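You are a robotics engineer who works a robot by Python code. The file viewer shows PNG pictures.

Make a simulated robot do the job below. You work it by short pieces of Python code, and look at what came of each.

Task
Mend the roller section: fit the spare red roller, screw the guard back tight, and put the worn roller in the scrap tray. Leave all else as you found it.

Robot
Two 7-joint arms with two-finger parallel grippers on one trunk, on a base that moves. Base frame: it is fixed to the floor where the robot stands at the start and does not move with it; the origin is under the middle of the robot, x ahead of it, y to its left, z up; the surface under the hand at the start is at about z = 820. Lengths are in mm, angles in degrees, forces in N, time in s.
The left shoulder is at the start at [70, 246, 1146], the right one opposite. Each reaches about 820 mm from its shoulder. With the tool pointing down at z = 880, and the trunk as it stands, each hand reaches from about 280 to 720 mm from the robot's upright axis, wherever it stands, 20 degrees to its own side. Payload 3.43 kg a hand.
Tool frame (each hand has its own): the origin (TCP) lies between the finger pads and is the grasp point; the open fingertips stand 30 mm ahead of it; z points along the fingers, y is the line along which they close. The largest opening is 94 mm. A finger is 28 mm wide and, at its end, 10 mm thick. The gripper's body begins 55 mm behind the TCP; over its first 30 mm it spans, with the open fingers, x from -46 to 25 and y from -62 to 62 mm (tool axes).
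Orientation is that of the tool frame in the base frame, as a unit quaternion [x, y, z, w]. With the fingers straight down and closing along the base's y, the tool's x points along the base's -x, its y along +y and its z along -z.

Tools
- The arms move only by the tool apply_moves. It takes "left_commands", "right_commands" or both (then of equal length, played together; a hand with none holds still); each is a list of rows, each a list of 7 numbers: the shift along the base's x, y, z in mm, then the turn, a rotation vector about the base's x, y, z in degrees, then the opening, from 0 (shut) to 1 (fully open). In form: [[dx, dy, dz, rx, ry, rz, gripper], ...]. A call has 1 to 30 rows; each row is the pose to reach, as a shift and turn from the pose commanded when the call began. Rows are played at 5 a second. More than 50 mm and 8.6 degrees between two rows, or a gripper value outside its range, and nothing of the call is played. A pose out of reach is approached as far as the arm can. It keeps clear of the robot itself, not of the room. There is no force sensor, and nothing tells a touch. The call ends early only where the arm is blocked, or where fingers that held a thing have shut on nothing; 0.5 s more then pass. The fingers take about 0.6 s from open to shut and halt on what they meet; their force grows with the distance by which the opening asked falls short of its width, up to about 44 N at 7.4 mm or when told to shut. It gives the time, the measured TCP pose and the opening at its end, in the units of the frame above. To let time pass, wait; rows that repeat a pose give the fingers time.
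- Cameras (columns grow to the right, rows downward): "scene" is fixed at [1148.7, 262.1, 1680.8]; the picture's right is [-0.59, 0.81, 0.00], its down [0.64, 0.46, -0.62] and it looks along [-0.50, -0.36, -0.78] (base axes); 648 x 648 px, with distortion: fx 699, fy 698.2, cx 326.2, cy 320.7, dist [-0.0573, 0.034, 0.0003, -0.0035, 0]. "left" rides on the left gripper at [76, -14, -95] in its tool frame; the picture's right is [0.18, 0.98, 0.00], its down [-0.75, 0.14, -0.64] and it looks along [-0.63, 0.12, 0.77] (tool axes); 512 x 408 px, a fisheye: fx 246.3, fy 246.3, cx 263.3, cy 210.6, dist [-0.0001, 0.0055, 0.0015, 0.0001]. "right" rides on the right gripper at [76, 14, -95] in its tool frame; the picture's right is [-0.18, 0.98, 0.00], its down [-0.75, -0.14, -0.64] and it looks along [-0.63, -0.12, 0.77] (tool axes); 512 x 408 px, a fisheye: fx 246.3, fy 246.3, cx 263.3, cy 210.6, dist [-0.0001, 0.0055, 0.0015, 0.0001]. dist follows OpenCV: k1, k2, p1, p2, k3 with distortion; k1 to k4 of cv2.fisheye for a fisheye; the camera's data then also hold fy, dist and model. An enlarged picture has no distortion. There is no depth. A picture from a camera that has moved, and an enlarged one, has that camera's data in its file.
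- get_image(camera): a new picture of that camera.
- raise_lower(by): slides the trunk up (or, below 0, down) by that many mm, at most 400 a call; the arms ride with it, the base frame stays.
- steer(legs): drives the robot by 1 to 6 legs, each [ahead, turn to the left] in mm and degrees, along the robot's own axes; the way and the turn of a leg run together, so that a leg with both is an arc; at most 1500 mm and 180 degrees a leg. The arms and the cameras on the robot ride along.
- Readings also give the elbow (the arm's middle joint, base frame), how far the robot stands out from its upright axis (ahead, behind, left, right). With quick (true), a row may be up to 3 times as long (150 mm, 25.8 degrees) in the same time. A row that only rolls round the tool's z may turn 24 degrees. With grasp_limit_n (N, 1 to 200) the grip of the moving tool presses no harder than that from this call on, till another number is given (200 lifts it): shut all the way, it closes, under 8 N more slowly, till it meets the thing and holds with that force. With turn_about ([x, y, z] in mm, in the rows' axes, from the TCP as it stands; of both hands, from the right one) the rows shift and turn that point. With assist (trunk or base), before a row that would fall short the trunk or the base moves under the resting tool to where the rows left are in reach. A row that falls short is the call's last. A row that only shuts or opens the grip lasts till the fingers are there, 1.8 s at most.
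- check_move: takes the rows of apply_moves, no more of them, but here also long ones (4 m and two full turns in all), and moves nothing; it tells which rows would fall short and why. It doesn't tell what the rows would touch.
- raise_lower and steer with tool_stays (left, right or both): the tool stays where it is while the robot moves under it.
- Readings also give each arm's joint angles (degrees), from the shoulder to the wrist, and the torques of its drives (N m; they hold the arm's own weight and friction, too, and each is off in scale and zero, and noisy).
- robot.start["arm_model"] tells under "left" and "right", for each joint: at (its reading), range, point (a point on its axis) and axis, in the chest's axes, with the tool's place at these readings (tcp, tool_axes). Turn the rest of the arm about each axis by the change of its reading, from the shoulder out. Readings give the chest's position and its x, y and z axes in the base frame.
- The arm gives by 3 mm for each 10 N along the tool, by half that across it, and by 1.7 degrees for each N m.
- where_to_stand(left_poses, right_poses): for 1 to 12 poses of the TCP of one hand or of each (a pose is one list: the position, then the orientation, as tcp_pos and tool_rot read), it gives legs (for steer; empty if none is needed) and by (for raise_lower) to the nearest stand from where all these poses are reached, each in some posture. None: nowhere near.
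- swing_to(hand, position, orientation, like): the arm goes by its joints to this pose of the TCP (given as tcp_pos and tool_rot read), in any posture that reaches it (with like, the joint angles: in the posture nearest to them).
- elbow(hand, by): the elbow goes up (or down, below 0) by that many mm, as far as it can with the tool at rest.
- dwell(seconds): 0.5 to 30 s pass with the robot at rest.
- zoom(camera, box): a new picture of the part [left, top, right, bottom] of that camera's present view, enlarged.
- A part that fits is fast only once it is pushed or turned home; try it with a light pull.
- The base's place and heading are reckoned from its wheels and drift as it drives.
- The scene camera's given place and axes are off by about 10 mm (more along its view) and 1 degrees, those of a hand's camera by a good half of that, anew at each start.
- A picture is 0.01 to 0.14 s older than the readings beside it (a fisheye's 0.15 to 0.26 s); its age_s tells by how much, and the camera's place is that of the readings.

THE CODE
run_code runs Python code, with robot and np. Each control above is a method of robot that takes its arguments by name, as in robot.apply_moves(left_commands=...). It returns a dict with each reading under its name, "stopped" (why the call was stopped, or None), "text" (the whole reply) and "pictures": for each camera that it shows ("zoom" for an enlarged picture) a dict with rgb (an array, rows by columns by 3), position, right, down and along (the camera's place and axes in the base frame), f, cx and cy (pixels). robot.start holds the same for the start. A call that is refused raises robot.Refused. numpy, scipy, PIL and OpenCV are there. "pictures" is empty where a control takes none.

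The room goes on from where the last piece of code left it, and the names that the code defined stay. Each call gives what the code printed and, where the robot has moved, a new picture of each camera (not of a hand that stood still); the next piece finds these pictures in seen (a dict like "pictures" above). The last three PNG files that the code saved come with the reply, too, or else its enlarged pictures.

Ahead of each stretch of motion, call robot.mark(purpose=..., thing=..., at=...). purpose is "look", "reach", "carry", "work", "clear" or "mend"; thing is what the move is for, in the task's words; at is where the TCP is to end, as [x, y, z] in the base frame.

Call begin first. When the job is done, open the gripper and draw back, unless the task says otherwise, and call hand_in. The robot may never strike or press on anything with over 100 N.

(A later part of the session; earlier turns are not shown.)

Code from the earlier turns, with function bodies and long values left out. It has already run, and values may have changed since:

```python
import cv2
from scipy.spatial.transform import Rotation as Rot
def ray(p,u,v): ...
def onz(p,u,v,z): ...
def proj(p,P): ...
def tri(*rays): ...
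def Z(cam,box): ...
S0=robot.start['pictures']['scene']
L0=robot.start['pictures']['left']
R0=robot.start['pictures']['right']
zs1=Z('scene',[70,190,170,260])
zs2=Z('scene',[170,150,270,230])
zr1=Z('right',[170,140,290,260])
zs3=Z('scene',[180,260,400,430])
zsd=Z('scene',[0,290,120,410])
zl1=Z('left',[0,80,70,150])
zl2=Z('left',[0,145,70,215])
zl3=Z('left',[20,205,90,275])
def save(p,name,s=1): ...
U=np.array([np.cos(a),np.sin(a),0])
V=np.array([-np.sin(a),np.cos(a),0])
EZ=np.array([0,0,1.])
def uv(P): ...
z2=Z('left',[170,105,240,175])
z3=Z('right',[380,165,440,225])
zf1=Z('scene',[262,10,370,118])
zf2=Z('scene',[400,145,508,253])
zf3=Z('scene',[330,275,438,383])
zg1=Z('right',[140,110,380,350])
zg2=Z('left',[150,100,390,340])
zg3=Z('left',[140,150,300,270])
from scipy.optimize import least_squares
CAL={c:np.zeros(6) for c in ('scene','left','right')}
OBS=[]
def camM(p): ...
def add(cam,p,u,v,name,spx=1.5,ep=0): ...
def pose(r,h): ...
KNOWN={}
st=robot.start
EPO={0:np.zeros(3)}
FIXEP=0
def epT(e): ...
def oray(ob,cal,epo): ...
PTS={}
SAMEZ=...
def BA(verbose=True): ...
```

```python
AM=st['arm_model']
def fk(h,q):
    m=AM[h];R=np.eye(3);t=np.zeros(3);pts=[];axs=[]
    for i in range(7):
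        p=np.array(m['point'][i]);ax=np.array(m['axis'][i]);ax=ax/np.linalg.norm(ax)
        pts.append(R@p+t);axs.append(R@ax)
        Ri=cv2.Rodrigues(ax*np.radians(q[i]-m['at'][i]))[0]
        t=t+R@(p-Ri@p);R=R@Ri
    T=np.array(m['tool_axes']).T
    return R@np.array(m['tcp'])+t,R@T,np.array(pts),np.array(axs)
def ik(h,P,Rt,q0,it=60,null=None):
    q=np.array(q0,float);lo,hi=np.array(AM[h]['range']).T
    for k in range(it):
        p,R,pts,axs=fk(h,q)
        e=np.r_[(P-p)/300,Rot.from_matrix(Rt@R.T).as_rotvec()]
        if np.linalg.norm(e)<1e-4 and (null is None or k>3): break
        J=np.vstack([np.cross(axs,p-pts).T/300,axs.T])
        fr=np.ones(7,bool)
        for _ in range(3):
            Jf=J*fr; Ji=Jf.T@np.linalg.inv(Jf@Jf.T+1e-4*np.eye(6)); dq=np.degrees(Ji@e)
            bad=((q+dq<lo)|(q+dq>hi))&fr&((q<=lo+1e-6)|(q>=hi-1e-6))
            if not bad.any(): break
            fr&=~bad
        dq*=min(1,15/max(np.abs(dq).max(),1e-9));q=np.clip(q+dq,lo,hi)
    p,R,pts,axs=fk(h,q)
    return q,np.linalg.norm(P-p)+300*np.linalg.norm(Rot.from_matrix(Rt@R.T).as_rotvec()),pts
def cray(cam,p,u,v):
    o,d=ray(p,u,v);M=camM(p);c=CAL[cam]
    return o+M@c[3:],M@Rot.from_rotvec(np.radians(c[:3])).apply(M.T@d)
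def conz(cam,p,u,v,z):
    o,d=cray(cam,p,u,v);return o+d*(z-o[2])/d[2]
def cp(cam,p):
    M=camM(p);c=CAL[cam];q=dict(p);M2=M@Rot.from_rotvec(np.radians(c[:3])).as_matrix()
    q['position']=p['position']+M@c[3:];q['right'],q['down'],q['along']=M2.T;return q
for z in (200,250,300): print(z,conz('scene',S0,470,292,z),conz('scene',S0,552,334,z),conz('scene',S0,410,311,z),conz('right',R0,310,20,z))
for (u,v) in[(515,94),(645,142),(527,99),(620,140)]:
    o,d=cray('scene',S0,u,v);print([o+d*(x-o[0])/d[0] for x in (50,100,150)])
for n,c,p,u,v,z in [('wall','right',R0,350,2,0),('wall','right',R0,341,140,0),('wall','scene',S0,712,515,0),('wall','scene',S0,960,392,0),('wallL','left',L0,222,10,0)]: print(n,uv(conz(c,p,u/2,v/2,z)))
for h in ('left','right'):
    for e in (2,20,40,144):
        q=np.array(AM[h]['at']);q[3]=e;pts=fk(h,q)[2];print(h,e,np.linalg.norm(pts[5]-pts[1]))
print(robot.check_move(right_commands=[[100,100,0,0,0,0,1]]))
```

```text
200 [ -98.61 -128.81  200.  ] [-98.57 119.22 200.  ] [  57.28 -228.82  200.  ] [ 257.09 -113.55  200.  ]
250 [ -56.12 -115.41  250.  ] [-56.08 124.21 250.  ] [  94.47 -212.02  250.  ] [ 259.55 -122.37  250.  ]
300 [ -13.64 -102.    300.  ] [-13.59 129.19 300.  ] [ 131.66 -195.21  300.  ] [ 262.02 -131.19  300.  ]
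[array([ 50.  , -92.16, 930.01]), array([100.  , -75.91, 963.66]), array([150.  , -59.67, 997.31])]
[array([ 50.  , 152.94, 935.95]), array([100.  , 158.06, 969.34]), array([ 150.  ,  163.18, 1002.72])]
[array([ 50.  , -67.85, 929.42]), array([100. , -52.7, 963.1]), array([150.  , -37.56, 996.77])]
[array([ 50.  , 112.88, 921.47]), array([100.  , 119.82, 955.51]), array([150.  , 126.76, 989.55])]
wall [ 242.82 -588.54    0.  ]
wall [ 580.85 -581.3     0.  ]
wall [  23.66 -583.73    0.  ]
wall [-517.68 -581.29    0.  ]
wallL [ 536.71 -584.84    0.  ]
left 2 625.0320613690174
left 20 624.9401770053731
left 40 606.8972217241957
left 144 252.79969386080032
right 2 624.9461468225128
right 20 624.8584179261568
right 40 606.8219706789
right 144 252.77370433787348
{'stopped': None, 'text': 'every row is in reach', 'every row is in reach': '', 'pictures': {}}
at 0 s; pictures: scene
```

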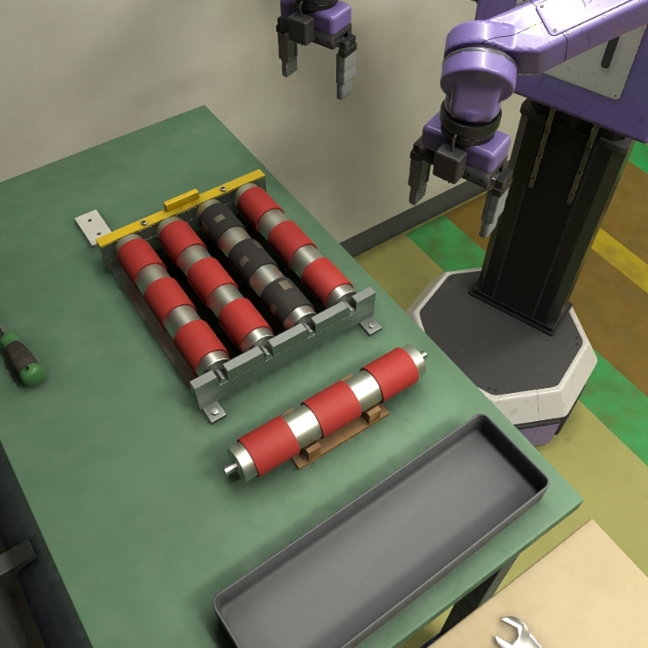

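```python
def W(u,v,z): return u*U+v*V+z*EZ
RD=np.diag([-1.,1,-1])
def Rz(a): return Rot.from_euler('z',a,degrees=True).as_matrix()
def Ry(a): return Rot.from_euler('y',a,degrees=True).as_matrix()
def Rx(a): return Rot.from_euler('x',a,degrees=True).as_matrix()
def swivel_scan(h,P,Rt,q0=None):
    out=[];rng=np.random.default_rng(0);lo,hi=np.array(AM[h]['range']).T
    for k in range(25):
        q=np.clip(np.array(AM[h]['at'])+rng.normal(0,1,7)*[45,35,45,10,30,10,60],lo,hi)
        q,e,pts=ik(h,P,Rt,q,40)
        if e<1 and q[5]<0: out.append((q,pts[3]))
    out.sort(key=lambda a:a[1][2]);return out
print('spare',uv(conz('scene',S0,333,408,856)),uv(conz('scene',S0,226,471,856)),uv(conz('scene',S0,426,354,856)))
print('tray',[uv(conz('scene',S0,a/2,b/2,860)) for a,b in[(962,826),(1100,965),(425,1207)]])
hd=-55.;C=W(382,49,0)
for zc in (1146,1206):
  for n,h,P,R in [('sd','left',W(1031,-112,850),Rz(hd-49)@RD),('s1','right',W(629,-181,1055),Rz(hd)@RD),('s1up','right',W(629,-181,1110),Rz(hd)@RD),('s2up','right',W(773,-181,1110),Rz(hd)@RD),
    ('hR','left',W(831,-302,861),Rz(-110)@RD),('s1','left',W(629,-181,918),Rz(-20)@RD),
    ('hoL','left',C+Rz(hd)@[560,60,1050],Rz(hd+45)@RD),('hoR','right',C+Rz(hd)@[525,25,1050],Rz(hd+45)@Ry(-90)@RD)]:
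    o=swivel_scan(h,Rz(-hd)@(P-C-[0,0,zc]),Rz(-hd)@R)
    print(zc,n,h,len(o),*( [o[0][0].round(),o[0][1].round(),o[-1][0].round(),o[-1][1].round()] if o else []))
```

```text
spare [705.33 254.3  856.  ] [870.12 254.85 856.  ] [544.56 255.24 856.  ]
tray [array([546.48, 374.15, 860.  ]), array([541.55, 499.61, 860.  ]), array([963.13, 390.88, 860.  ])]
1146 sd left 24 [ 83.  33.  84.  62. -63. -93.   9.] [327. 378. -37.] [113.   2.   4.  62.  10. -59. -29.] [348. 253.  84.]
1146 s1 right 25 [ 117.   34.   84.  125.  -34. -103.  121.] [ 300. -382.  116.] [170.   6.  41. 125.   2. -61.  66.] [ 144. -256.  281.]
1146 s1up right 25 [ 125.   33.   85.  120.  -23. -107.  120.] [ 283. -380.  147.] [170.  13.  46. 120.   2. -75.  74.] [ 140. -292.  279.]
1146 s2up right 23 [ 116.   12.   85.   86.  -27. -113.  111.] [ 331. -277.  125.] [161. -18.  31.  86.  28. -81.  56.] [ 184. -144.  248.]
1146 hR left 23 [  80.    1.   88.   56.  -66. -100.   31.] [356. 224. -50.] [112. -23.  18.  56.   7. -64.  -4.] [324. 125.  73.]
1146 s1 left 25 [  55.    9.  110.  113.  -57. -151. -172.] [ 312.  264. -160.] [154. -23.  43. 113.   6. -39.  96.] [201. 115. 224.]
1146 hoL left 24 [121.  15.  61.  75. -26. -96. 123.] [324. 295. 134.] [142. -13.  16.  75.  22. -78.  88.] [264. 173. 204.]
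1146 hoR right 20 [  32.   31.  132.  121. -162.  -33.   44.] [ 224. -378. -208.] [115.  31.  48. 121. 161. -55. 155.] [ 313. -378.   90.]
1206 sd left 24 [ 78.  29.  81.  56. -66. -85.   4.] [330. 361. -61.] [103.   1.   4.  56.   9. -55. -31.] [358. 252.  38.]
1206 s1 right 23 [108.  33.  82. 127. -46. -99. 122.] [ 316. -381.   77.] [169.  -7.  37. 127.  10. -47.  51.] [ 148. -195.  276.]
1206 s1up right 25 [ 117.   34.   84.  125.  -35. -102.  121.] [ 302. -382.  113.] [170.   5.  41. 125.   3. -60.  64.] [ 144. -252.  282.]
1206 s2up right 23 [ 109.   13.   85.   90.  -37. -108.  111.] [ 344. -284.   89.] [158. -21.  29.  90.  26. -71.  51.] [ 195. -129.  235.]
1206 hR left 23 [ 76.  -2.  83.  49. -70. -91.  25.] [349. 208. -72.] [102. -23.  17.  49.   1. -62.  -3.] [333. 125.  25.]
1206 s1 left 24 [122.  -6.  51. 110. -51. -51. 142.] [322. 193. 136.] [140. -23.  41. 110. -17. -33. 111.] [253. 115. 184.]
1206 hoL left 24 [116.  14.  57.  77. -33. -88. 121.] [334. 295. 114.] [137. -14.  16.  77.  18. -68.  85.] [281. 169. 185.]
1206 hoR right 17 [  20.   26.  136.  116. -161.  -24.   27.] [ 182. -357. -245.] [ 88.  39.  65. 116. 151. -48. 138.] [ 312. -406.  -21.]
at 0 s; pictures: none, as the robot has not moved
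```

```python
def show(r):
    print({k:r[k] for k in r if k not in('text','pictures','chest axes') })
robot.mark(purpose="reach",thing="screwdriver",at=[round(x) for x in W(1031,-112,852)])
r=robot.steer(legs=[[213,0],[190,-55]])
show(r);print(r['chest axes'])
```

```text
{'stopped': None, 't': 4.5, 'left_tcp_pos': [679.0, -493.1, 1067.3], 'left_tool_rot': [0.457, 0.889, 0.0, -0.001], 'left_gripper_width': 94.5, 'left_joint angles': [142.5, -2.1, 38.3, 82.3, 0.0, -79.6, 64.7], 'left_joint torques': [21.76, 5.05, 3.18, -12.36, 0.16, -0.06, -0.19], 'left_elbow': [705.0, -177.0, 1359.6], 'right_tcp_pos': [349.7, -571.3, 1073.2], 'right_tool_rot': [0.456, 0.89, 0.0, 0.001], 'right_gripper_width': 94.2, 'right_joint angles': [169.7, 69.1, 26.3, 126.8, -29.9, -108.4, 78.0], 'right_joint torques': [8.26, -5.96, 5.87, -2.59, -0.02, -0.08, 0.06], 'right_elbow': [27.6, -477.7, 1253.6], 'trunk travel left (down, up)': [-726.0, 114.0], 'robot x, y, heading': [375.0, -89.4, -54.3], 'stands out': [567.0, 272.0, 310.0, 591.0], 'chest position': [375.0, -86.6, 1146.0]}
[[0.5821, -0.8131, -0.0002], [0.8131, 0.5821, 0.0006], [-0.0003, -0.0005, 1.0]]
at 4 s; pictures: scene, right, left
```

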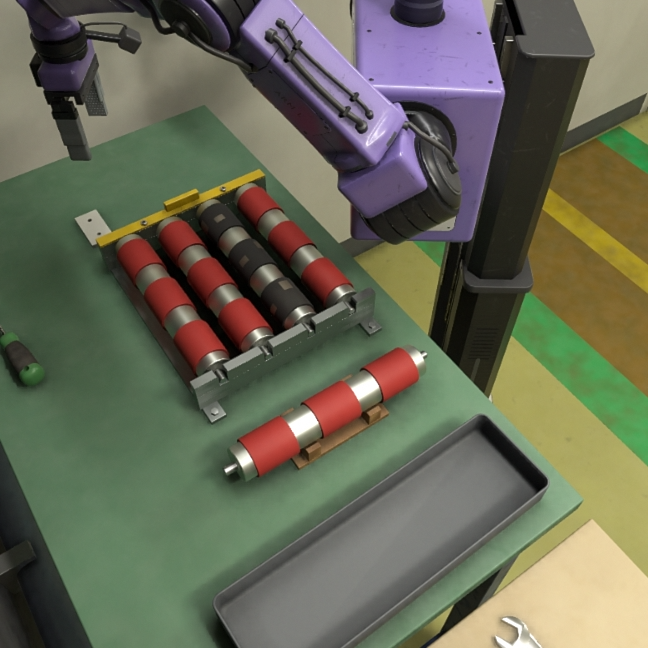

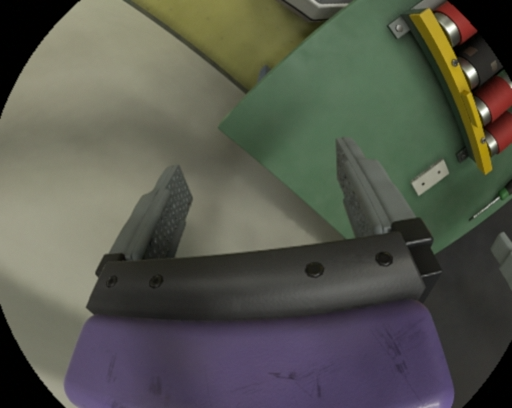

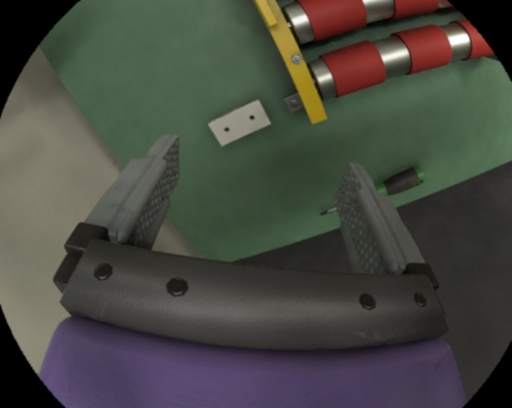

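```python
r1=r;L1=seen['left'];R1=seen['right'];S1=seen['scene']
for h,p in(('left',L1),('right',R1)):
    P,R=pose(r1,h);print(h,R.T@(p['position']-P),R.T@camM(p))
    P,R=pose(st,h);p=st['pictures'][h];print(h,R.T@(p['position']-P))
print(S1['position'],S1['right'])
a1=Z('left',[200,20,340,160]);a2=Z('right',[385,0,480,95]);a3=Z('right',[405,120,511,226])
```

```text
left [ 75.1  -14.59 -94.05] [[ 0.18 -0.75 -0.63]
 [ 0.98  0.14  0.12]
 [-0.   -0.64  0.77]]
left [ 77.41 -15.9  -93.56]
right [ 77.18  12.63 -93.33] [[-0.19 -0.75 -0.63]
 [ 0.98 -0.14 -0.12]
 [ 0.   -0.64  0.77]]
right [ 77.97  13.76 -93.2 ]
[1148.7  262.  1680.8] [-0.59  0.81  0.  ]
at 4 s; pictures: 032_zoom.png, 033_zoom.png, 034_zoom.png
```

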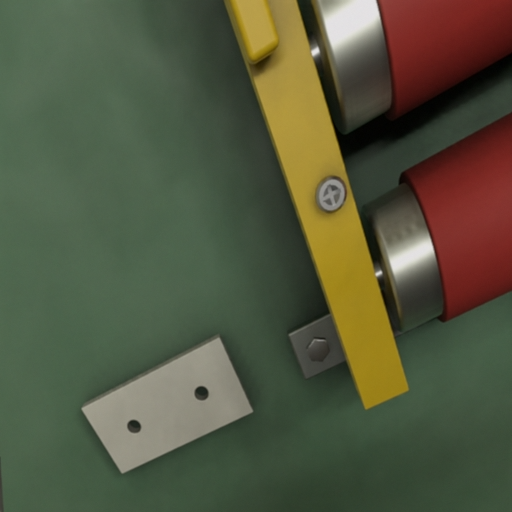

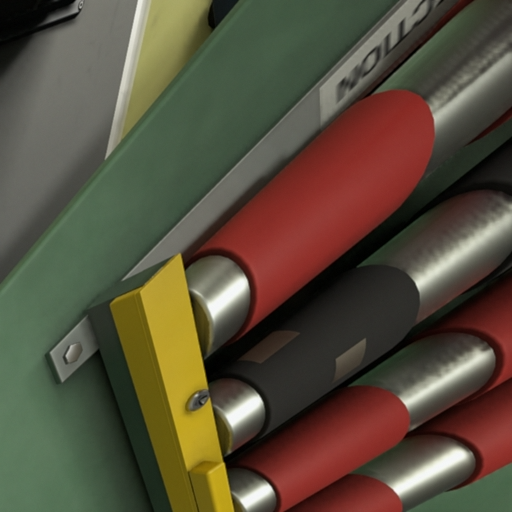

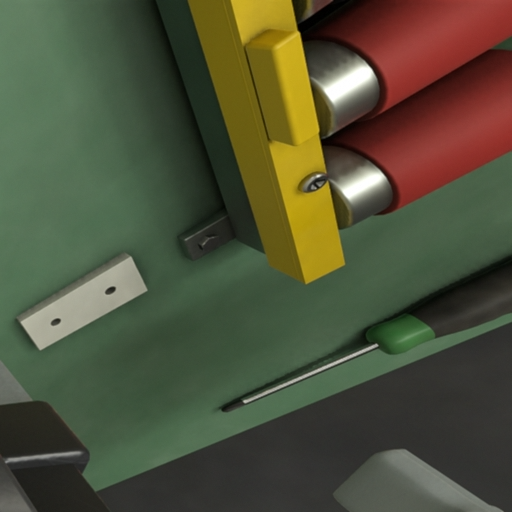

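```python
a4=Z('left',[310,130,440,260]);a5=Z('scene',[25,60,133,168]);a6=Z('right',[190,100,250,160])
```

```text
at 4 s; pictures: 035_zoom.png, 036_zoom.png, 037_zoom.png
```

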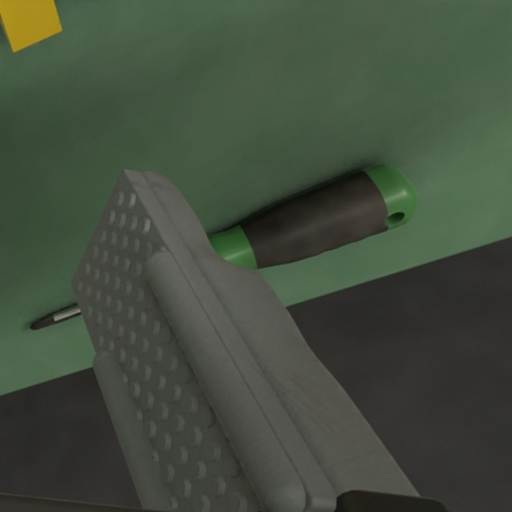

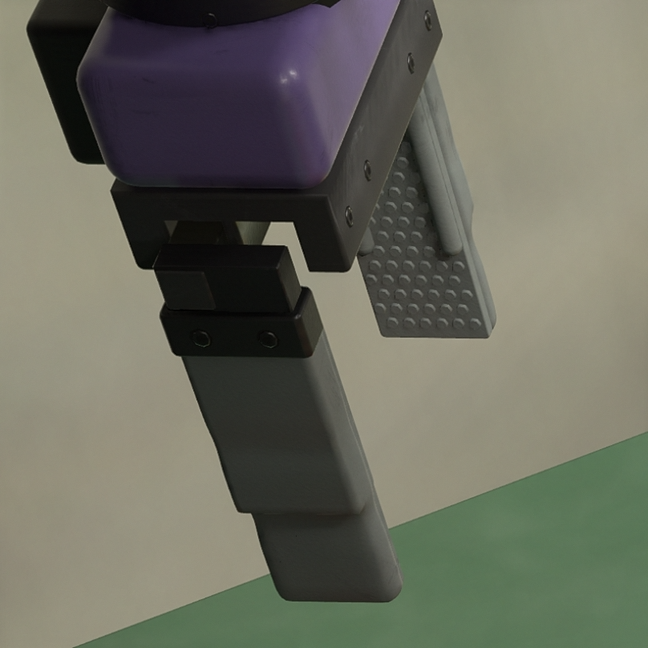

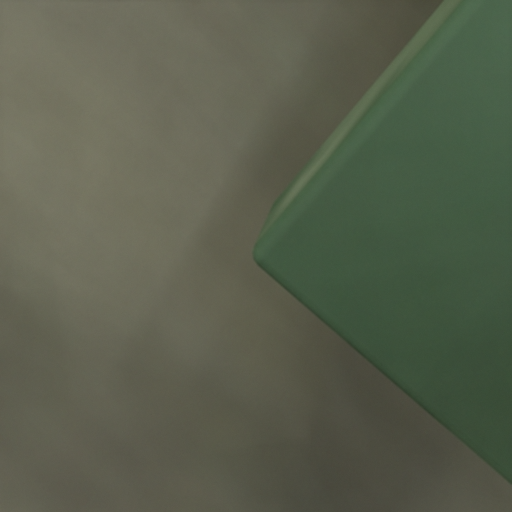

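```python
print(camM(L0).T@(R0['position']-L0['position']),camM(L1).T@(R1['position']-L1['position']),L0['position'],L1['position'],R0['position'],R1['position'])
print(np.degrees(Rot.from_matrix(camM(L1)@camM(L0).T).as_rotvec()),np.degrees(Rot.from_matrix(camM(R1)@camM(R0).T).as_rotvec()))
P,R=pose(r1,'left')
KNOWN['e1lf-1-1']=(P+R@np.array([-14,-47.1,30]),1.0,1);KNOWN['e1lf1-1']=(P+R@np.array([14,-47.1,30]),1.0,1)
for cam,p,l in [('left',a1,[(331.5,195,'s2'),(366,409,'gFR'),(408.5,391,'gFL'),(201,393,'hL'),(134,426,'hR'),(318,350,'bFR'),(82,409,'kNR'),(122,473,'kFR'),(253,411,'kFL')]),
 ('right',a2,[(181,253,'gNL'),(139,289,'gNR'),(74,353,'bNR')]),
 ('right',a3,[(306,284,'gFR'),(345,265,'gFL'),(110,291,'hL'),(56,321.5,'hR'),(19,320,'kNR'),(40,349,'kFR'),(148,290,'kFL'),(223,410,'tip'),(377,344,'neck')]),
 ('left',a4,[(32,327,'tip')]),('scene',zs1,[(168,224,'kNR'),(30,280,'kFR'),(147,458,'kFL')]),
 ('scene',a5,[(382,336,'e1lf-1-1'),(489,337,'e1lf1-1')])]:
    for u,v,n in l: add(cam,p,u,v,n,4 if n=='neck' else 1.5,1)
add('left',zl3,146,205,'tip',2,0)
EPO[1]=np.zeros(3);FIXEP=1
SAMEZ[2]+=['kNR','kFR','kFL'];SAMEZ[3].append('bFR')
BA()
```

```text
[-255.74 -135.78 -120.71] [-257.58 -135.75 -119.75] [ 431.9   -3.5 1160.6] [ 623.6 -440.6 1161.5] [ 300.7 -288.4 1165.8] [ 314.7 -501.2 1166.4]
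[ -0.02   0.09 -54.47] [  0.02  -0.04 -54.44]
cost 29.12573763588849 {'scene': array([-0.28, -0.25, -0.64, 10.79, 15.65,  6.42]), 'left': array([ 0.02, -0.44,  0.47,  2.12,  4.53,  8.41]), 'right': array([ 0.2 , -0.52, -0.64,  5.38,  6.29, -2.05])} {0: array([ 7.06, -0.08,  0.69]), 1: array([0., 0., 0.])}
bFL [ 840.25 -139.76  831.9 ] [836.83 158.97 831.9 ]
bFR [ 722.67 -476.65  831.93] [ 842.81 -197.8   831.93]
bNL [586.21 -51.37 831.97] [567.89 154.21 831.97]
bNR [ 467.82 -388.46  831.92] [ 573.18 -203.03  831.92]
fNL1 [578.89 -37.76 827.55] [556.32 164.45 827.55]
fNL2 [600.69 -45.27 827.48] [579.37 164.93 827.48]
gFL [ 746.28 -454.56  885.2 ] [ 857.34 -168.91  885.2 ]
gFR [ 740.27 -472.3   885.21] [ 857.82 -187.64  885.21]
gNL [ 463.8  -356.38  885.06] [ 558.33 -174.31  885.06]
gNR [ 457.27 -374.39  885.15] [ 558.43 -193.47  885.15]
hL [ 698.1  -532.96  827.56] [ 839.19 -259.13  827.56]
hR [ 685.   -570.7   827.56] [ 839.93 -299.07  827.56]
kFL [ 723.57 -520.18  827.53] [ 858.68 -238.34  827.53]
kFR [ 697.27 -595.64  827.55] [ 860.05 -318.24  827.55]
kNR [ 660.12 -582.73  827.51] [ 820.73 -318.94  827.51]
neck [ 931.04 -479.71  834.65] [1039.42 -128.72  834.65]
rNi [562.91 -73.44 881.99] [553.65 125.44 881.99]
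rNo [567.37 -60.65 881.92] [553.42 138.99 881.92]
s1 [ 534.93 -388.74  889.49] [ 636.26 -180.12  889.49]
s2 [ 670.59 -435.71  889.5 ] [ 779.8  -177.35  889.5 ]
tNL [650.02 327.28 815.92] [497.03 531.61 815.92]
tNR [ 309.31 -650.12  815.94] [ 514.77 -503.32  815.94]
tip [ 907.56 -571.35  827.17] [1049.03 -222.82  827.17]
at 4 s; pictures: none, as the robot has not moved
```

```python
NOMR={h:Rot.from_matrix(np.array([pose(st,h)[1].T@camM(st['pictures'][h]),pose(r1,h)[1].T@camM(p)])).mean().as_matrix() for h,p in(('left',L1),('right',R1))}
NOMT={'left':np.array([76.4,-14.3,-94.6]),'right':np.array([76.4,14.3,-94.6]),'scene':np.array(S0['position'])};NOMR['scene']=camM(S0)
STOP={}
def stop(name,h,r,p,ep):
    P,R=pose(r,h)
    R2=camM(p)@NOMR[h].T;Rm=Rot.from_matrix(np.array([R,R2])).mean().as_matrix()
    P2=p['position']-Rm@NOMT[h]
    STOP[name]=dict(h=h,P=(P+P2)/2,R=Rm,ep=ep,dx=np.zeros(6),s=0.55)
stop('L0','left',st,L0,0);stop('R0','right',st,R0,0);stop('L1','left',r1,L1,1);stop('R1','right',r1,R1,1)
OB=[] # cam stop (None=scene), d, point name, point stop (None=world), sign, sigma
def ob(cs,p,u,v,name,ps=None,spx=1.5,sg=(1,1,1)):
    o,d=ray(p,u,v);OB.append(dict(cs=cs,d=camM(p).T@d,name=name,ps=ps,sg=np.array(sg,float),s=spx/p['f']))
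import re
PT={}
for o in OBS:
    cs=None if o['cam']=='scene' else o['cam'][0].upper()+str(o['ep'])
    m=re.match(r'(e1)?([lr])f(-?1)(-?1)$',o['name'])
    if m: OB.append(dict(cs=cs,d=o['d'],name='fing',ps=m[2].upper()+('1' if m[1] else '0'),sg=np.array([int(m[3]),int(m[4]),1.]),s=o['s']*1.5))
    else: OB.append(dict(cs=cs,d=o['d'],name=o['name'],ps=None,sg=np.ones(3),s=o['s']*(3 if o['name'][:2]=='tN' else 1)));PT[o['name']]=PTS[o['name']].copy()
PT['fing']=np.array([14,47.1,30.]);PRIOR={'fing':(np.array([13.5,47.15,30.]),np.array([1,.3,1.5]))}
CAMS=['scene','left','right']
def rv(x): return Rot.from_rotvec(np.radians(x)).as_matrix()
def BA(show=()):
    names=sorted({o['name'] for o in OB});ni={n:i for i,n in enumerate(names)}
    sn=list(STOP);si={n:i+1 for i,n in enumerate(sn)};si[None]=0
    eps=[e for e in EPO if e!=FIXEP]
    for n in names:
        if n not in PT:
            rs=[]
            for o in OB:
                if o['name']==n:
                    oo,M=campose(o['cs']);d=M@o['d']
                    if o['ps']: P,R=spose(o['ps']);oo=R.T@(oo-P);d=R.T@d
                    rs.append((oo,d))
            PT[n]=tri(*rs)[0] if len(rs)>1 else rs[0][0]+200*rs[0][1]
    x0=np.concatenate([CAL[c] for c in CAMS]+[EPO[e] for e in eps]+[STOP[s]['dx'] for s in sn]+[PT[n] for n in names])
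    ic=np.array([si[o['cs']] for o in OB]);ip=np.array([si[o['ps']] for o in OB]);inn=np.array([ni[o['name']] for o in OB])
    icam=np.array([0 if o['cs'] is None else CAMS.index(STOP[o['cs']]['h']) for o in OB])
    D=np.array([o['d'] for o in OB]);SG=np.array([o['sg'] for o in OB]);SS=np.array([o['s'] for o in OB])
    SP=np.array([STOP[s]['P'] for s in sn]);SR=np.array([STOP[s]['R'] for s in sn]);SSg=np.array([[STOP[s]['s']]*3+[.07]*3 for s in sn])
    NR=np.array([NOMR[c] for c in CAMS]);NT=np.array([NOMT[c] for c in CAMS])
    def un(x):
        cal=x[:18].reshape(3,6);k=18;epo={FIXEP:np.zeros(3)}
        for e in eps: epo[e]=x[k:k+3];k+=3
        dx=x[k:k+6*len(sn)].reshape(-1,6);k+=6*len(sn)
        return cal,epo,dx,x[k:].reshape(-1,3)
    def res(x,rep=False):
        cal,epo,dx,pts=un(x);T={e:epT(epo[e]) for e in epo}
        ER=np.array([T[STOP[s]['ep']][0] for s in sn]);Et=np.array([T[STOP[s]['ep']][1] for s in sn])
        P=np.vstack([np.zeros(3),np.einsum('nij,nj->ni',ER,SP+dx[:,:3])+Et]);R=np.concatenate([np.eye(3)[None],ER@rv(dx[:,3:])@SR])
        CR=NR@rv(cal[:,:3]);CT=NT+np.einsum('nij,nj->ni',NR,cal[:,3:])
        o=P[ic]+np.einsum('nij,nj->ni',R[ic],CT[icam]);d=np.einsum('nij,nj->ni',R[ic]@CR[icam],D)
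        q=P[ip]+np.einsum('nij,nj->ni',R[ip],pts[inn]*SG)-o;L=np.linalg.norm(q,axis=1)
        e=np.cross(q,d);s=np.hypot(SS*L,.1);en=e/s[:,None]
        if rep:
            for i in np.where(np.linalg.norm(en,axis=1)>2.2)[0]: print('  res',OB[i]['cs'],OB[i]['name'],OB[i]['ps'],round(np.linalg.norm(e[i]),2),round(s[i],2))
        r=[en.ravel(),cal[0]/[.8,.8,.8,9,9,15],cal[1]/[.45,.45,.45,4,4,6],cal[2]/[.45,.45,.45,4,4,6],(dx/SSg).ravel()]
        r+=[epo[e]/[20,20,2.] for e in eps]
        r+=[(pts[ni[n]]-a)/b for n,(a,b) in PRIOR.items() if n in ni]
        for g in SAMEZ:
            zz=np.array([pts[ni[n]][2] for n in g if n in ni])
            if len(zz): r.append((zz-zz.mean())/.15)
        return np.concatenate(r)
    s=least_squares(res,x0,loss='soft_l1',f_scale=2,max_nfev=40)
    cal,epo,dx,pts=un(s.x)
    for i,c in enumerate(CAMS): CAL[c]=cal[i].copy()
    EPO.update(epo)
    for i,n in enumerate(sn): STOP[n]['dx']=dx[i].copy()
    for n in names: PT[n]=pts[ni[n]].copy()
    res(s.x,True);sd=un(np.sqrt(np.abs(np.diag(np.linalg.pinv(s.jac.T@s.jac)))))[3]
    print('cost',round(s.cost,1),CAL,EPO)
    for n in (names if show=='all' else show):
        tool=any(o['ps'] for o in OB if o['name']==n)
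        print(n,PT[n],'' if tool else uv(PT[n]),'sd',sd[ni[n]])
def spose(s):
    S=STOP[s];R,t=epT(EPO[S['ep']]);return R@(S['P']+S['dx'][:3])+t,R@rv(S['dx'][3:])@S['R']
def campose(s):
    c='scene' if s is None else STOP[s]['h'];P,R=(np.zeros(3),np.eye(3)) if s is None else spose(s)
    return P+R@(NOMT[c]+NOMR[c]@CAL[c][3:]),R@NOMR[c]@rv(CAL[c][:3])
def cp(s,p):
    q=dict(p);q['position'],M=campose(s);q['right'],q['down'],q['along']=M.T;return q
BA('all')
```

```text
cost 22.1 {'scene': array([-0.17, -0.18, -0.76,  9.8 , 16.06,  9.31]), 'left': array([-0.14, -0.38,  0.49,  1.06,  3.02,  8.27]), 'right': array([ 0.07, -0.37, -0.58,  3.99,  3.98, -0.93])} {0: array([ 5.97, -0.89,  0.85]), 1: array([0., 0., 0.])}
bFL [ 838.45 -139.94  832.58] [835.2  158.18 832.58] sd [2.   1.56 1.9 ]
bFR [ 721.26 -476.18  832.6 ] [ 841.32 -197.84  832.6 ] sd [1.19 1.17 1.9 ]
bNL [584.49 -52.31 832.62] [566.6  152.73 832.62] sd [2.08 1.62 1.89]
bNR [ 466.89 -388.97  832.59] [ 572.49 -203.82  832.59] sd [1.07 1.29 1.9 ]
fNL1 [577.15 -38.81 828.08] [555.05 162.87 828.08] sd [2.13 1.66 1.87]
fNL2 [598.85 -46.21 828.03] [577.97 163.41 828.03] sd [2.1  1.62 1.88]
fing [13.44 47.61 30.02]  sd [0.19 0.22 1.4 ]
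gFL [ 744.97 -454.09  885.59] [ 855.95 -168.93  885.59] sd [0.91 0.95 1.67]
gFR [ 738.97 -471.78  885.6 ] [ 856.42 -187.6   885.6 ] sd [0.89 0.94 1.67]
gNL [ 462.48 -357.09  885.52] [ 557.34 -175.44  885.52] sd [1.1  1.26 1.67]
gNR [ 456.08 -375.05  885.58] [ 557.53 -194.5   885.58] sd [1.05 1.23 1.67]
hL [ 696.87 -532.24  828.26] [ 837.79 -258.88  828.26] sd [0.89 0.92 1.91]
hR [ 683.86 -569.84  828.26] [ 838.56 -298.66  828.26] sd [0.88 1.   1.91]
kFL [ 722.28 -519.43  828.24] [ 857.21 -238.09  828.24] sd [0.91 0.99 1.91]
kFR [ 696.12 -594.68  828.25] [ 858.64 -317.74  828.25] sd [0.91 1.07 1.91]
kNR [ 659.04 -581.88  828.24] [ 819.42 -318.53  828.24] sd [0.88 1.   1.91]
neck [ 929.37 -478.25  835.5 ] [1037.34 -127.92  835.5 ] sd [1.7  2.86 3.22]
rNi [561.23 -74.55 882.23] [552.45 123.83 882.23] sd [1.98 1.57 1.71]
rNo [565.59 -61.82 882.19] [552.15 137.28 882.19] sd [2.02 1.6  1.71]
s1 [ 533.64 -389.23  889.83] [ 635.22 -181.03  889.83] sd [0.99 1.06 1.68]
s2 [ 669.34 -435.51  889.84] [ 778.55 -177.61  889.84] sd [0.83 0.86 1.69]
tNL [647.99 325.67 817.26] [495.68 529.39 817.26] sd [5.09 4.11 5.56]
tNR [ 309.61 -649.04  817.26] [ 514.68 -502.21  817.26] sd [5.3  7.06 5.57]
tip [ 905.76 -570.32  828.24] [1046.98 -222.48  828.24] sd [3.22 1.91 3.45]
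at 4 s; pictures: none, as the robot has not moved
```

```python
d=PT['s2']-PT['s1'];TA=np.degrees(np.arctan2(d[1],d[0]));a=np.radians(TA);U=np.array([np.cos(a),np.sin(a),0]);V=np.array([-np.sin(a),np.cos(a),0]);print(TA)
for n in ['s1','s2','gNL','gNR','gFL','gFR','hL','hR','rNi','rNo','tip','neck']: print(n,uv(PT[n]))
def sr(o,d,A,t):
    n=np.cross(t,d);nn=np.linalg.norm(n);r=(o-A)@n/nn
    s=np.linalg.det([o-A,d,n])/nn**2
    return s,r
sil=[ray(cp(None,zsd),*q) for q in [(0,295),(24,320),(35,355),(60,405),(85,440),(103,462),(112,487),(85,240),(105,274),(135,303),(170,343),(200,380),(218,404),(238,435)]]
sil+=[ray(cp('L1',a4),*q) for q in [(210,234),(241,225),(280,205),(320,186),(363,170),(385,165),(258,269),(300,258),(345,243),(386,230)]]
A0=PT['neck'];t0=A0-PT['tip'];t0/=np.linalg.norm(t0);n0=np.cross(t0,EZ);n0/=np.linalg.norm(n0)
def f(x):
    A=A0+x[0]*n0+x[1]*EZ;t=t0+x[2]*n0+x[3]*EZ;t=t/np.linalg.norm(t)
    q=np.array([sr(o,d,A,t) for o,d in sil])
    return np.r_[np.abs(q[:,1])-np.interp(q[:,0],[0,12,25,45,65,85,100],x[4:]),np.cross(PT['tip']-A,t)*.5,x[:2]*.3,np.diff(x[4:],2)*.02],A,t,q
s=least_squares(lambda x:f(x)[0],np.r_[0,0,0,0,[15]*7]);e,SA,St,q=f(s.x);print(s.x,e,SA,St,np.degrees(np.arcsin(St[2])));print(q.T)
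for qq in [(408,178),(416,203),(408,221)]: print(sr(*ray(cp('L1',a4),*qq),SA,St))
print((PT['tip']-SA)@St)
```

```text
-18.833232627419665
s1 [ 630.72 -196.13  889.83]
s2 [ 774.09 -196.13  889.84]
gNL [ 552.99 -188.68  885.52]
gNR [ 552.73 -207.74  885.58]
gFL [ 851.67 -189.29  885.59]
gFR [ 851.7  -207.97  885.6 ]
hL [ 831.37 -278.79  828.26]
hR [ 831.2  -318.58  828.26]
rNi [555.25 110.62 882.23]
rNo [555.26 124.07 882.19]
tip [1041.38 -247.39  828.24]
neck [1034.   -152.63  835.5 ]
[-0.28 -3.06 -0.01 -0.03  6.73 14.38 11.94 15.03 16.09 16.27 15.97] [-0.37 -0.1   0.67  0.54 -0.26 -1.06  0.65  0.07 -0.29 -0.32 -0.39  0.08  0.31  0.23  0.44 -0.2  -0.19  0.8   0.5  -1.04  0.31 -0.21 -0.49  0.32 -0.1   0.04
 -0.23 -0.08 -0.92 -0.2   0.11 -0.04 -0.02 -0.01] [ 929.09 -478.18  832.44] [0.24 0.97 0.05] 2.6599692422412367
[[ 11.3   24.14  37.78  58.57  74.17  84.26  93.6    9.01  24.27  39.63  59.25  76.63  87.46 100.66  15.27  31.14  52.06  72.43  92.73 102.27  30.21  50.62
   72.23  91.02]
 [-13.57 -12.01 -14.59 -16.29 -15.91 -15.21 -16.75  12.54  11.79  13.88  15.39  16.27  16.54  16.2   14.21  12.7   15.21  16.96  16.62  14.93 -13.06 -15.12
  -15.67 -16.47]]
(np.float64(108.94933489983629), np.float64(4.546633158245319))
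(np.float64(107.55778968937526), np.float64(-8.735095349113069))
(np.float64(101.19857815279181), np.float64(-15.92096670936747))
-95.14509724784371
at 4 s; pictures: none, as the robot has not moved
```

```python
CMD={h:dict(P=spose(s)[0],R=Rz(-54.43)@RD,g=1.0) for h,s in(('left','L1'),('right','R1'))}
for h,s in(('left','L1'),('right','R1')): print(np.degrees(Rot.from_matrix(spose(s)[1]@CMD[h]['R'].T).as_rotvec()))
LAST=r1;LOG=[]
def rotv(R): return np.degrees(Rot.from_matrix(R).as_rotvec())
def wp(P=None,R=None,g=None,v=220,w=40,roll=0): return dict(P=P,R=R,g=g,v=v,w=w)
def plan(h,wps,blend=0.4,start=None):
    c=start or CMD[h];P,R,g=c['P'],c['R'],c['g'];dt=0.02
    Ps=[P];Qs=[Rot.from_matrix(R).as_quat()];Gs=[g]
    for w in wps:
        P2=P if w['P'] is None else np.array(w['P'],float);R2=R if w['R'] is None else w['R'];g2=g if w['g'] is None else w['g']
        rr=rotv(R2@R.T);T=max(np.linalg.norm(P2-P)/w['v'],np.linalg.norm(rr)/w['w'],dt);n=int(np.ceil(T/dt))
        for i in range(1,n+1):
            s=i/n;q=Rot.from_matrix(rv(rr*s)@R).as_quat()
            if q@Qs[-1]<0:q=-q
            Ps.append(P+(P2-P)*s);Qs.append(q);Gs.append(g+(g2-g)*s)
        P,R,g=P2,R2,g2
    X=np.c_[Ps,Qs,Gs];k=max(1,int(blend/dt))
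    X=np.vstack([np.repeat(X[:1],k-1,0),X,np.repeat(X[-1:],k-1,0)]);cs=np.vstack([np.zeros(8),np.cumsum(X,0)]);X=(cs[k:]-cs[:-k])/k
    n=int(np.ceil((len(X)-1)/10));idx=np.round(np.linspace(0,len(X)-1,n+1)).astype(int)[1:]
    return [(X[i,:3],Rot.from_quat(X[i,3:7]).as_matrix(),float(np.clip(X[i,7],0,1))) for i in idx]
def rows(h,ps):
    c=CMD[h];return [[*map(float,np.round(P-c['P'],3)),*map(float,np.round(rotv(R@c['R'].T),4)),round(g,4)] for P,R,g in ps]
def play(left=None,right=None,quiet=False,**kw):
    global LAST
    T={h:list(p) for h,p in(('left',left),('right',right)) if p};n=max(len(p) for p in T.values())
    for h in T: T[h]+= [T[h][-1]]*(n-len(T[h]))
    for i in range(0,n,30):
        r=robot.apply_moves(**{h+'_commands':rows(h,T[h][i:i+30]) for h in T},**kw);LAST=r
        for h in T:
            P,R,g=T[h][i:i+30][-1];CMD[h]=dict(P=np.array(P),R=R,g=g)
        LOG.append((r['t'],{h:dict(CMD[h]) for h in CMD},{k:v for k,v in r.items() if k!='pictures'}))
        if r['stopped']: print('STOPPED',r['stopped'],r['text']);break
    if not quiet:
        for h in T: stat(h)
    return r
def stat(h):
    r=LAST;P,R=pose(r,h)
    print(h,'t',r['t'],'uv',uv(CMD[h]['P']),'err',uv(P-CMD[h]['P']),uv(rotv(R@CMD[h]['R'].T)),'w',r[h+'_gripper_width'],'\n   q',r[h+'_joint angles'],'tau',r[h+'_joint torques'],'elbow',uv(np.array(r[h+'_elbow'])).round(),'chest z',r['chest position'][2])
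def chest(): return np.array(LAST['chest position']),np.array(LAST['chest axes']).T
def sim(h,ps,q=None,every=4):
    C,Rc=chest();q=np.array(LAST[h+'_joint angles']) if q is None else q
    for i,(P,R,g) in enumerate(ps):
        q,e,pts=ik(h,Rc.T@(P-C),Rc.T@R,q)
        if i%every==0 or i==len(ps)-1 or e>1: print(i,q.round(),round(e,1),'elbow',uv(C+Rc@pts[3]).round(),'wrist',uv(C+Rc@pts[5]).round())
    return q
def check(h,ps):
    k=int(np.ceil(len(ps)/30));ps=ps[::-1][::k][::-1]
    print(robot.check_move(**{h+'_commands':rows(h,ps)})['text'])
G=SA+22*St;yawS=np.degrees(np.arctan2(-St[1],-St[0]));RG=Rz(yawS)@RD
p1=plan('left',[wp([G[0],G[1],975],RG,0.62),wp([G[0],G[1],905],v=150)])
q=sim('left',p1);check('left',p1)
C,Rc=chest();C0=C*[1,1,0]
for bear,tilt,pos in[(80,50,[480,10,1060]),(60,50,[480,10,1060]),(70,40,[480,10,1060])]:
    RL=Rz(-54.43+bear)@Ry(tilt)@RD;PL=C0+Rc@pos
    RRr=Rz(-54.43+bear)@Ry(tilt-90)@RD;PR=PL+RL@[48,0,18]
    print(bear,tilt,Rc.T@RL[:,2],Rc.T@RRr[:,2],-Rc.T@RL[:,0])
    p2=plan('left',[wp([G[0],G[1],1000]),wp(PL,RL)],start=dict(P=p1[-1][0],R=RG,g=0));sim('left',p2,q,every=8)
    p3=plan('right',[wp(PR-100*RRr[:,2],RRr),wp(PR)]);sim('right',p3,every=8)
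```

```text
[0.02 0.08 0.01]
[-0.03 -0.05  0.16]
0 [142.  -1.  38.  82.  -1. -79.  62.] 0.0 elbow [ 731.   65. 1358.] wrist [ 812. -243. 1253.]
4 [130.  15.  36.  78. -17. -79.  25.] 0.0 elbow [ 808.  111. 1309.] wrist [ 943. -176. 1201.]
8 [115.  22.  38.  66. -26. -78.  -5.] 0.0 elbow [ 848.  125. 1240.] wrist [1032. -131. 1123.]
10 [112.  22.  37.  65. -28. -75.  -6.] 0.0 elbow [ 851.  120. 1227.] wrist [1032. -131. 1095.]
every row is in reach
80 50 [-0.13 -0.75 -0.64] [ 0.11  0.63 -0.77] [ 0.11  0.63 -0.77]
0 [113.  22.  37.  65. -27. -76.  -5.] 0.0 elbow [ 850.  122. 1233.] wrist [1032. -131. 1107.]
8 [ 122.   16.   36.   62.   10. -101.   43.] 0.0 elbow [ 825.  102. 1277.] wrist [1012. -165. 1198.]
16 [133.  19.  32.  87.  30. -75.  85.] 0.0 elbow [ 808.  135. 1319.] wrist [ 937. -145. 1185.]
20 [140.  20.  32. 100.  37. -56.  94.] 0.0 elbow [ 793.  150. 1342.] wrist [ 883. -131. 1182.]
0 [ 169.   69.   27.  127.  -30. -108.   76.] 0.0 elbow [ 181. -446. 1254.] wrist [ 516. -425. 1265.]
8 [146.  62.  55. 120. -31. -77.  17.] 0.0 elbow [ 238. -459. 1269.] wrist [ 566. -393. 1301.]
15 [125.  44.  64. 112. -35. -53. -15.] 0.0 elbow [ 346. -462. 1266.] wrist [ 660. -349. 1231.]
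60 50 [-0.38 -0.66 -0.64] [ 0.32  0.56 -0.77] [ 0.32  0.56 -0.77]
0 [113.  22.  37.  65. -27. -76.  -5.] 0.0 elbow [ 850.  122. 1233.] wrist [1032. -131. 1107.]
8 [ 121.   13.   35.   60.   13. -107.   45.] 0.0 elbow [ 819.   87. 1274.] wrist [1004. -183. 1199.]
16 [130.  14.  34.  82.  38. -86.  90.] 0.0 elbow [ 803.  106. 1313.] wrist [ 929. -177. 1184.]
18 [133.  14.  34.  86.  40. -80.  94.] 0.0 elbow [ 799.  112. 1321.] wrist [ 912. -172. 1182.]
0 [ 169.   69.   27.  127.  -30. -108.   77.] 0.0 elbow [ 180. -446. 1254.] wrist [ 515. -424. 1265.]
8 [150.  60.  58. 128. -41. -67.  30.] 0.0 elbow [ 238. -452. 1282.] wrist [ 553. -337. 1305.]
13 [135.  43.  59. 122. -58. -43.  22.] 0.0 elbow [ 332. -448. 1296.] wrist [ 627. -301. 1231.]
70 40 [-0.22 -0.6  -0.77] [ 0.26  0.72 -0.64] [ 0.26  0.72 -0.64]
0 [113.  22.  37.  65. -27. -76.  -5.] 0.0 elbow [ 850.  122. 1233.] wrist [1032. -131. 1107.]
8 [124.  15.  35.  65.   6. -98.  43.] 0.0 elbow [ 818.  100. 1287.] wrist [ 995. -172. 1203.]
16 [136.  13.  32.  86.  28. -77.  91.] 0.0 elbow [ 787.  114. 1335.] wrist [ 912. -169. 1205.]
19 [141.  12.  31.  93.  33. -67.  99.] 0.0 elbow [ 774.  120. 1351.] wrist [ 880. -164. 1205.]
0 [ 169.   70.   27.  127.  -31. -108.   76.] 0.0 elbow [ 179. -446. 1252.] wrist [ 514. -425. 1264.]
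8 [150.  71.  51. 130. -42. -65.  19.] 0.0 elbow [ 203. -461. 1239.] wrist [ 528. -384. 1273.]
14 [130.  50.  56. 122. -48. -32.  -8.] 0.0 elbow [ 314. -466. 1267.] wrist [ 619. -342. 1199.]
at 4 s; pictures: scene
```

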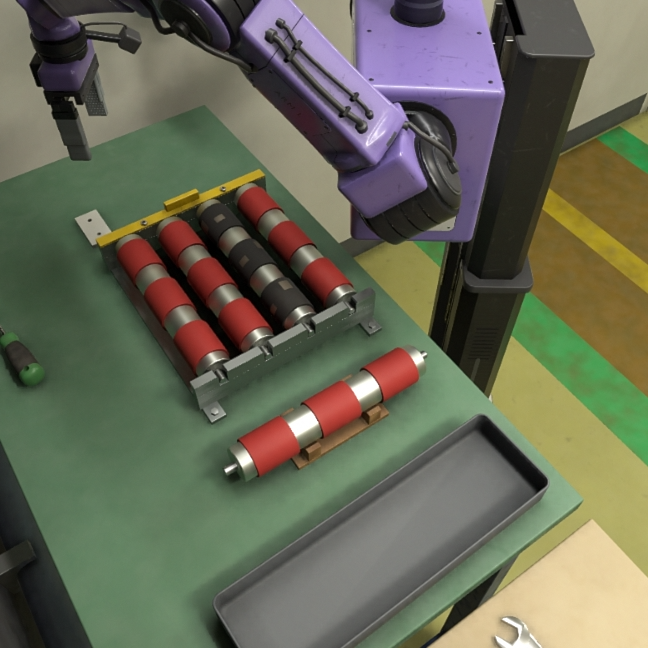

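```python
def mark(p,t,P): robot.mark(purpose=p,thing=t,at=[round(float(x),1) for x in P])
mark("reach","screwdriver",[G[0],G[1],853])
r=play(left=p1)
def cstop(name,h,p,ep=None):
    stop(name,h,LAST,p,EP if ep is None else ep);S=STOP[name]
    print(name,'meas-cmd',uv(S['P']-CMD[h]['P']),uv(rotv(S['R']@CMD[h]['R'].T)))
EP=1
def ZP(cam,P,half,s=None):
    p=robot.get_image(camera=cam)['pictures'][cam]
    if cam=='scene': q=cp(None,p)
    else: q=live(cam,p)
    u,v=proj(q,P);H,Wd=p['rgb'].shape[:2];u=np.clip(u,half,Wd-half-1);v=np.clip(v,half,H-half-1)
    return Z(cam,[u-half,v-half,u+half,v+half])
def live(h,p,P=None,R=None):
    P=CMD[h]['P'] if P is None else P;R=CMD[h]['R'] if R is None else R
    Re,te=epT(EPO[EP]);P=Re@P+te;R=Re@R
    q=dict(p);q['position']=P+R@(NOMT[h]+NOMR[h]@CAL[h][3:]);q['right'],q['down'],q['along']=(R@NOMR[h]@rv(CAL[h][:3])).T;return q
b1=Z('left',[150,20,390,260]);cstop('L2','left',b1)
b2=Z('scene',[0,270,130,400])
```

```text
left t 7.3 uv [1031.84 -130.75  905.  ] err [ 1.12  1.7  -1.8 ] [-0.25  0.03  0.22] w 59.1 
   q [112.4, 21.6, 35.6, 64.8, -26.3, -73.9, -6.9] tau [28.25, -2.13, 5.58, -8.93, 0.0, 0.02, -0.16] elbow [ 852.  120. 1227.] chest z 1146.0
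L2 meas-cmd [ 0.82  1.25 -1.05] [-0.25  0.08  0.23]
at 7 s; pictures: scene, left, 041_zoom.png, 042_zoom.png
```

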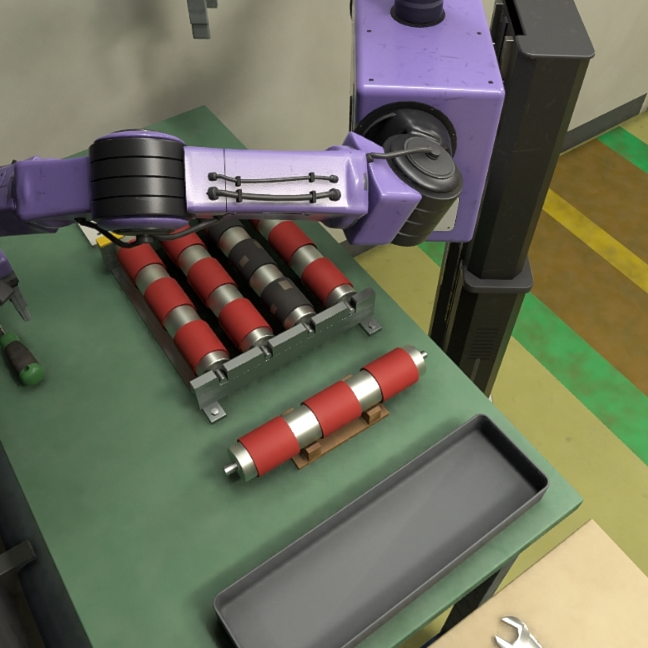

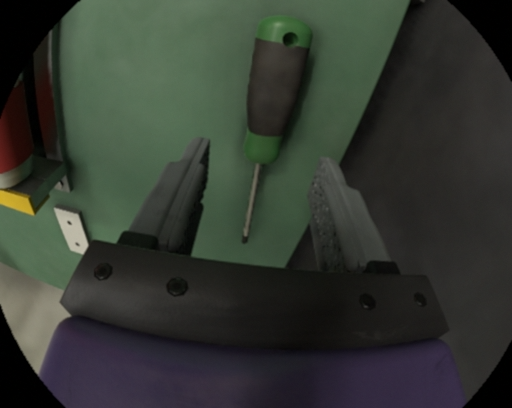

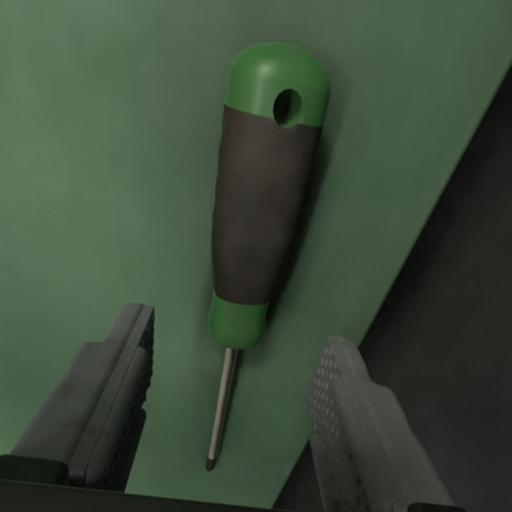

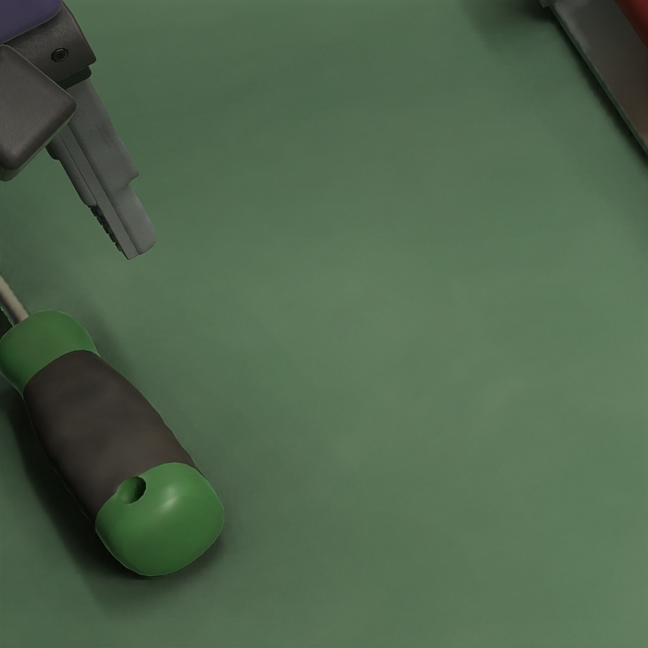

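```python
b3=Z('left',[10,150,110,250]);b4=Z('left',[205,150,305,250])
```

```text
at 7 s; pictures: 044_zoom.png, 045_zoom.png
```

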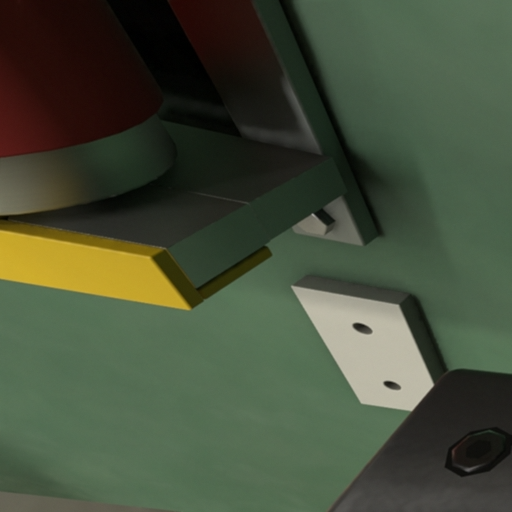

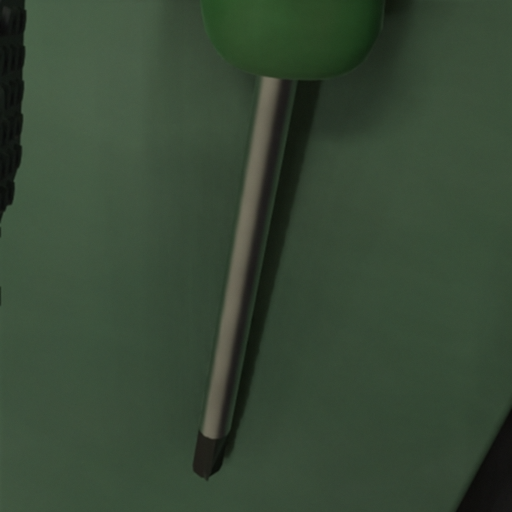

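```python
for u,v,n in [(362,328,'hL'),(392,385,'hR'),(291,286,'kNL'),(401,304,'kFL'),(361,403,'kNR'),(153,255,'gFL'),(192,309,'gFR')]: ob('L2',b3,u,v,n)
ob('L1',a1,219,336,'kNL');SAMEZ[2].append('kNL')
ob('L2',b4,206,477,'tip',spx=3)
OB=[o for o in OB if o['name']!='neck']
BA(['tip','hL','s1','s2','fing'])
sil=[ray(cp(None,zsd),*q) for q in [(0,295),(24,320),(35,355),(60,405),(85,440),(103,462),(112,487),(85,240),(105,274),(135,303),(170,343),(200,380),(218,404),(238,435)]]
sil+=[ray(cp('L1',a4),*q) for q in [(210,234),(241,225),(280,205),(320,186),(363,170),(385,165),(258,269),(300,258),(345,243),(386,230)]]
sil+=[ray(cp('L2',b1),*q) for q in [(208,322),(215,291),(211,240),(217,170),(224,106),(228,75),(265,328),(270,303),(293,243),(310,180),(323,127),(330,92)]]
t0=A0-PT['tip'];t0/=np.linalg.norm(t0)
s=least_squares(lambda x:f(x)[0],np.r_[0,0,0,0,[15]*7]);e,SA,St,q=f(s.x);print(s.x,SA,uv(SA),St,np.degrees(np.arcsin(St[2])));print(q[-12:].T)
print(sr(*ray(cp('L2',b4),279,80),SA,St),(PT['tip']-SA)@St, np.degrees(np.arctan2(-St[1],-St[0])),yawS)
P,R=spose('L2');print(R.T@(SA+22*St-P))
```

```text
cost 22.4 {'scene': array([-0.32, -0.19, -0.77, 11.24, 14.58,  5.31]), 'left': array([-0.12, -0.34,  0.51,  0.95,  3.21,  7.98]), 'right': array([ 0.15, -0.45, -0.59,  4.23,  4.17, -1.18])} {0: array([5.73, 0.68, 0.92]), 1: array([0., 0., 0.])}
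tip [ 908.89 -571.34  825.69] [1044.67 -247.35  825.69] sd [0.82 1.18 1.96]
hL [ 697.53 -532.23  826.81] [ 832.   -278.56  826.81] sd [0.75 0.71 1.67]
s1 [ 533.8  -388.51  888.95] [ 630.64 -195.39  888.95] sd [0.91 0.95 1.59]
s2 [ 669.8  -435.15  888.95] [ 774.42 -195.63  888.95] sd [0.73 0.73 1.6 ]
fing [13.45 47.7  30.11]  sd [0.19 0.21 1.4 ]
[ 1.67 -4.56  0.02 -0.05  9.12 14.01 11.91 15.27 16.26 16.49 16.02] [ 930.98 -478.66  830.94] [1035.66 -152.5   830.94] [0.23 0.97 0.06] 3.2745261042134883
[[ 13.64  29.09  50.02  73.83  91.53  99.02  16.33  28.76  55.24  76.88  91.91 100.54]
 [ 13.28  11.94  16.17  16.84  16.85  16.67 -13.45 -12.96 -16.19 -16.45 -16.22 -15.61]]
(np.float64(0.920905693483636), np.float64(0.024807409055872563)) -95.41777914966346 -103.3276899133428 -103.93644299549969
[-0.71  1.07 71.9 ]
at 7 s; pictures: none, as the robot has not moved
```

```python
G=SA+22*St-(spose('L2')[0]-CMD['left']['P'])*[1,1,0];G[2]=852;RG=Rz(-103.5)@RD
mark("reach","screwdriver",G)
p=plan('left',[wp(G,RG,v=90)]);p+=[(G,RG,0.0)]
r=play(left=p)
SDHOME=(G.copy(),RG.copy())
c1=Z('left',[140,0,420,280]);cstop('L3','left',c1)
c2=Z('scene',[0,270,130,400])
```

```text
left t 9.6 uv [1032.85 -131.69  852.  ] err [ 0.71  3.05 -0.6 ] [-0.25  0.03 -0.22] w 26.6 
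   q [105.6, 20.5, 36.0, 61.4, -29.4, -69.1, -8.7] tau [27.61, -2.46, 5.52, -8.35, 0.12, -0.03, -0.19] elbow [ 855.  108. 1197.] chest z 1146.3
L3 meas-cmd [ 0.5   2.03 -0.29] [-0.26  0.04 -0.17]
at 10 s; pictures: scene, left, 047_zoom.png, 048_zoom.png
```

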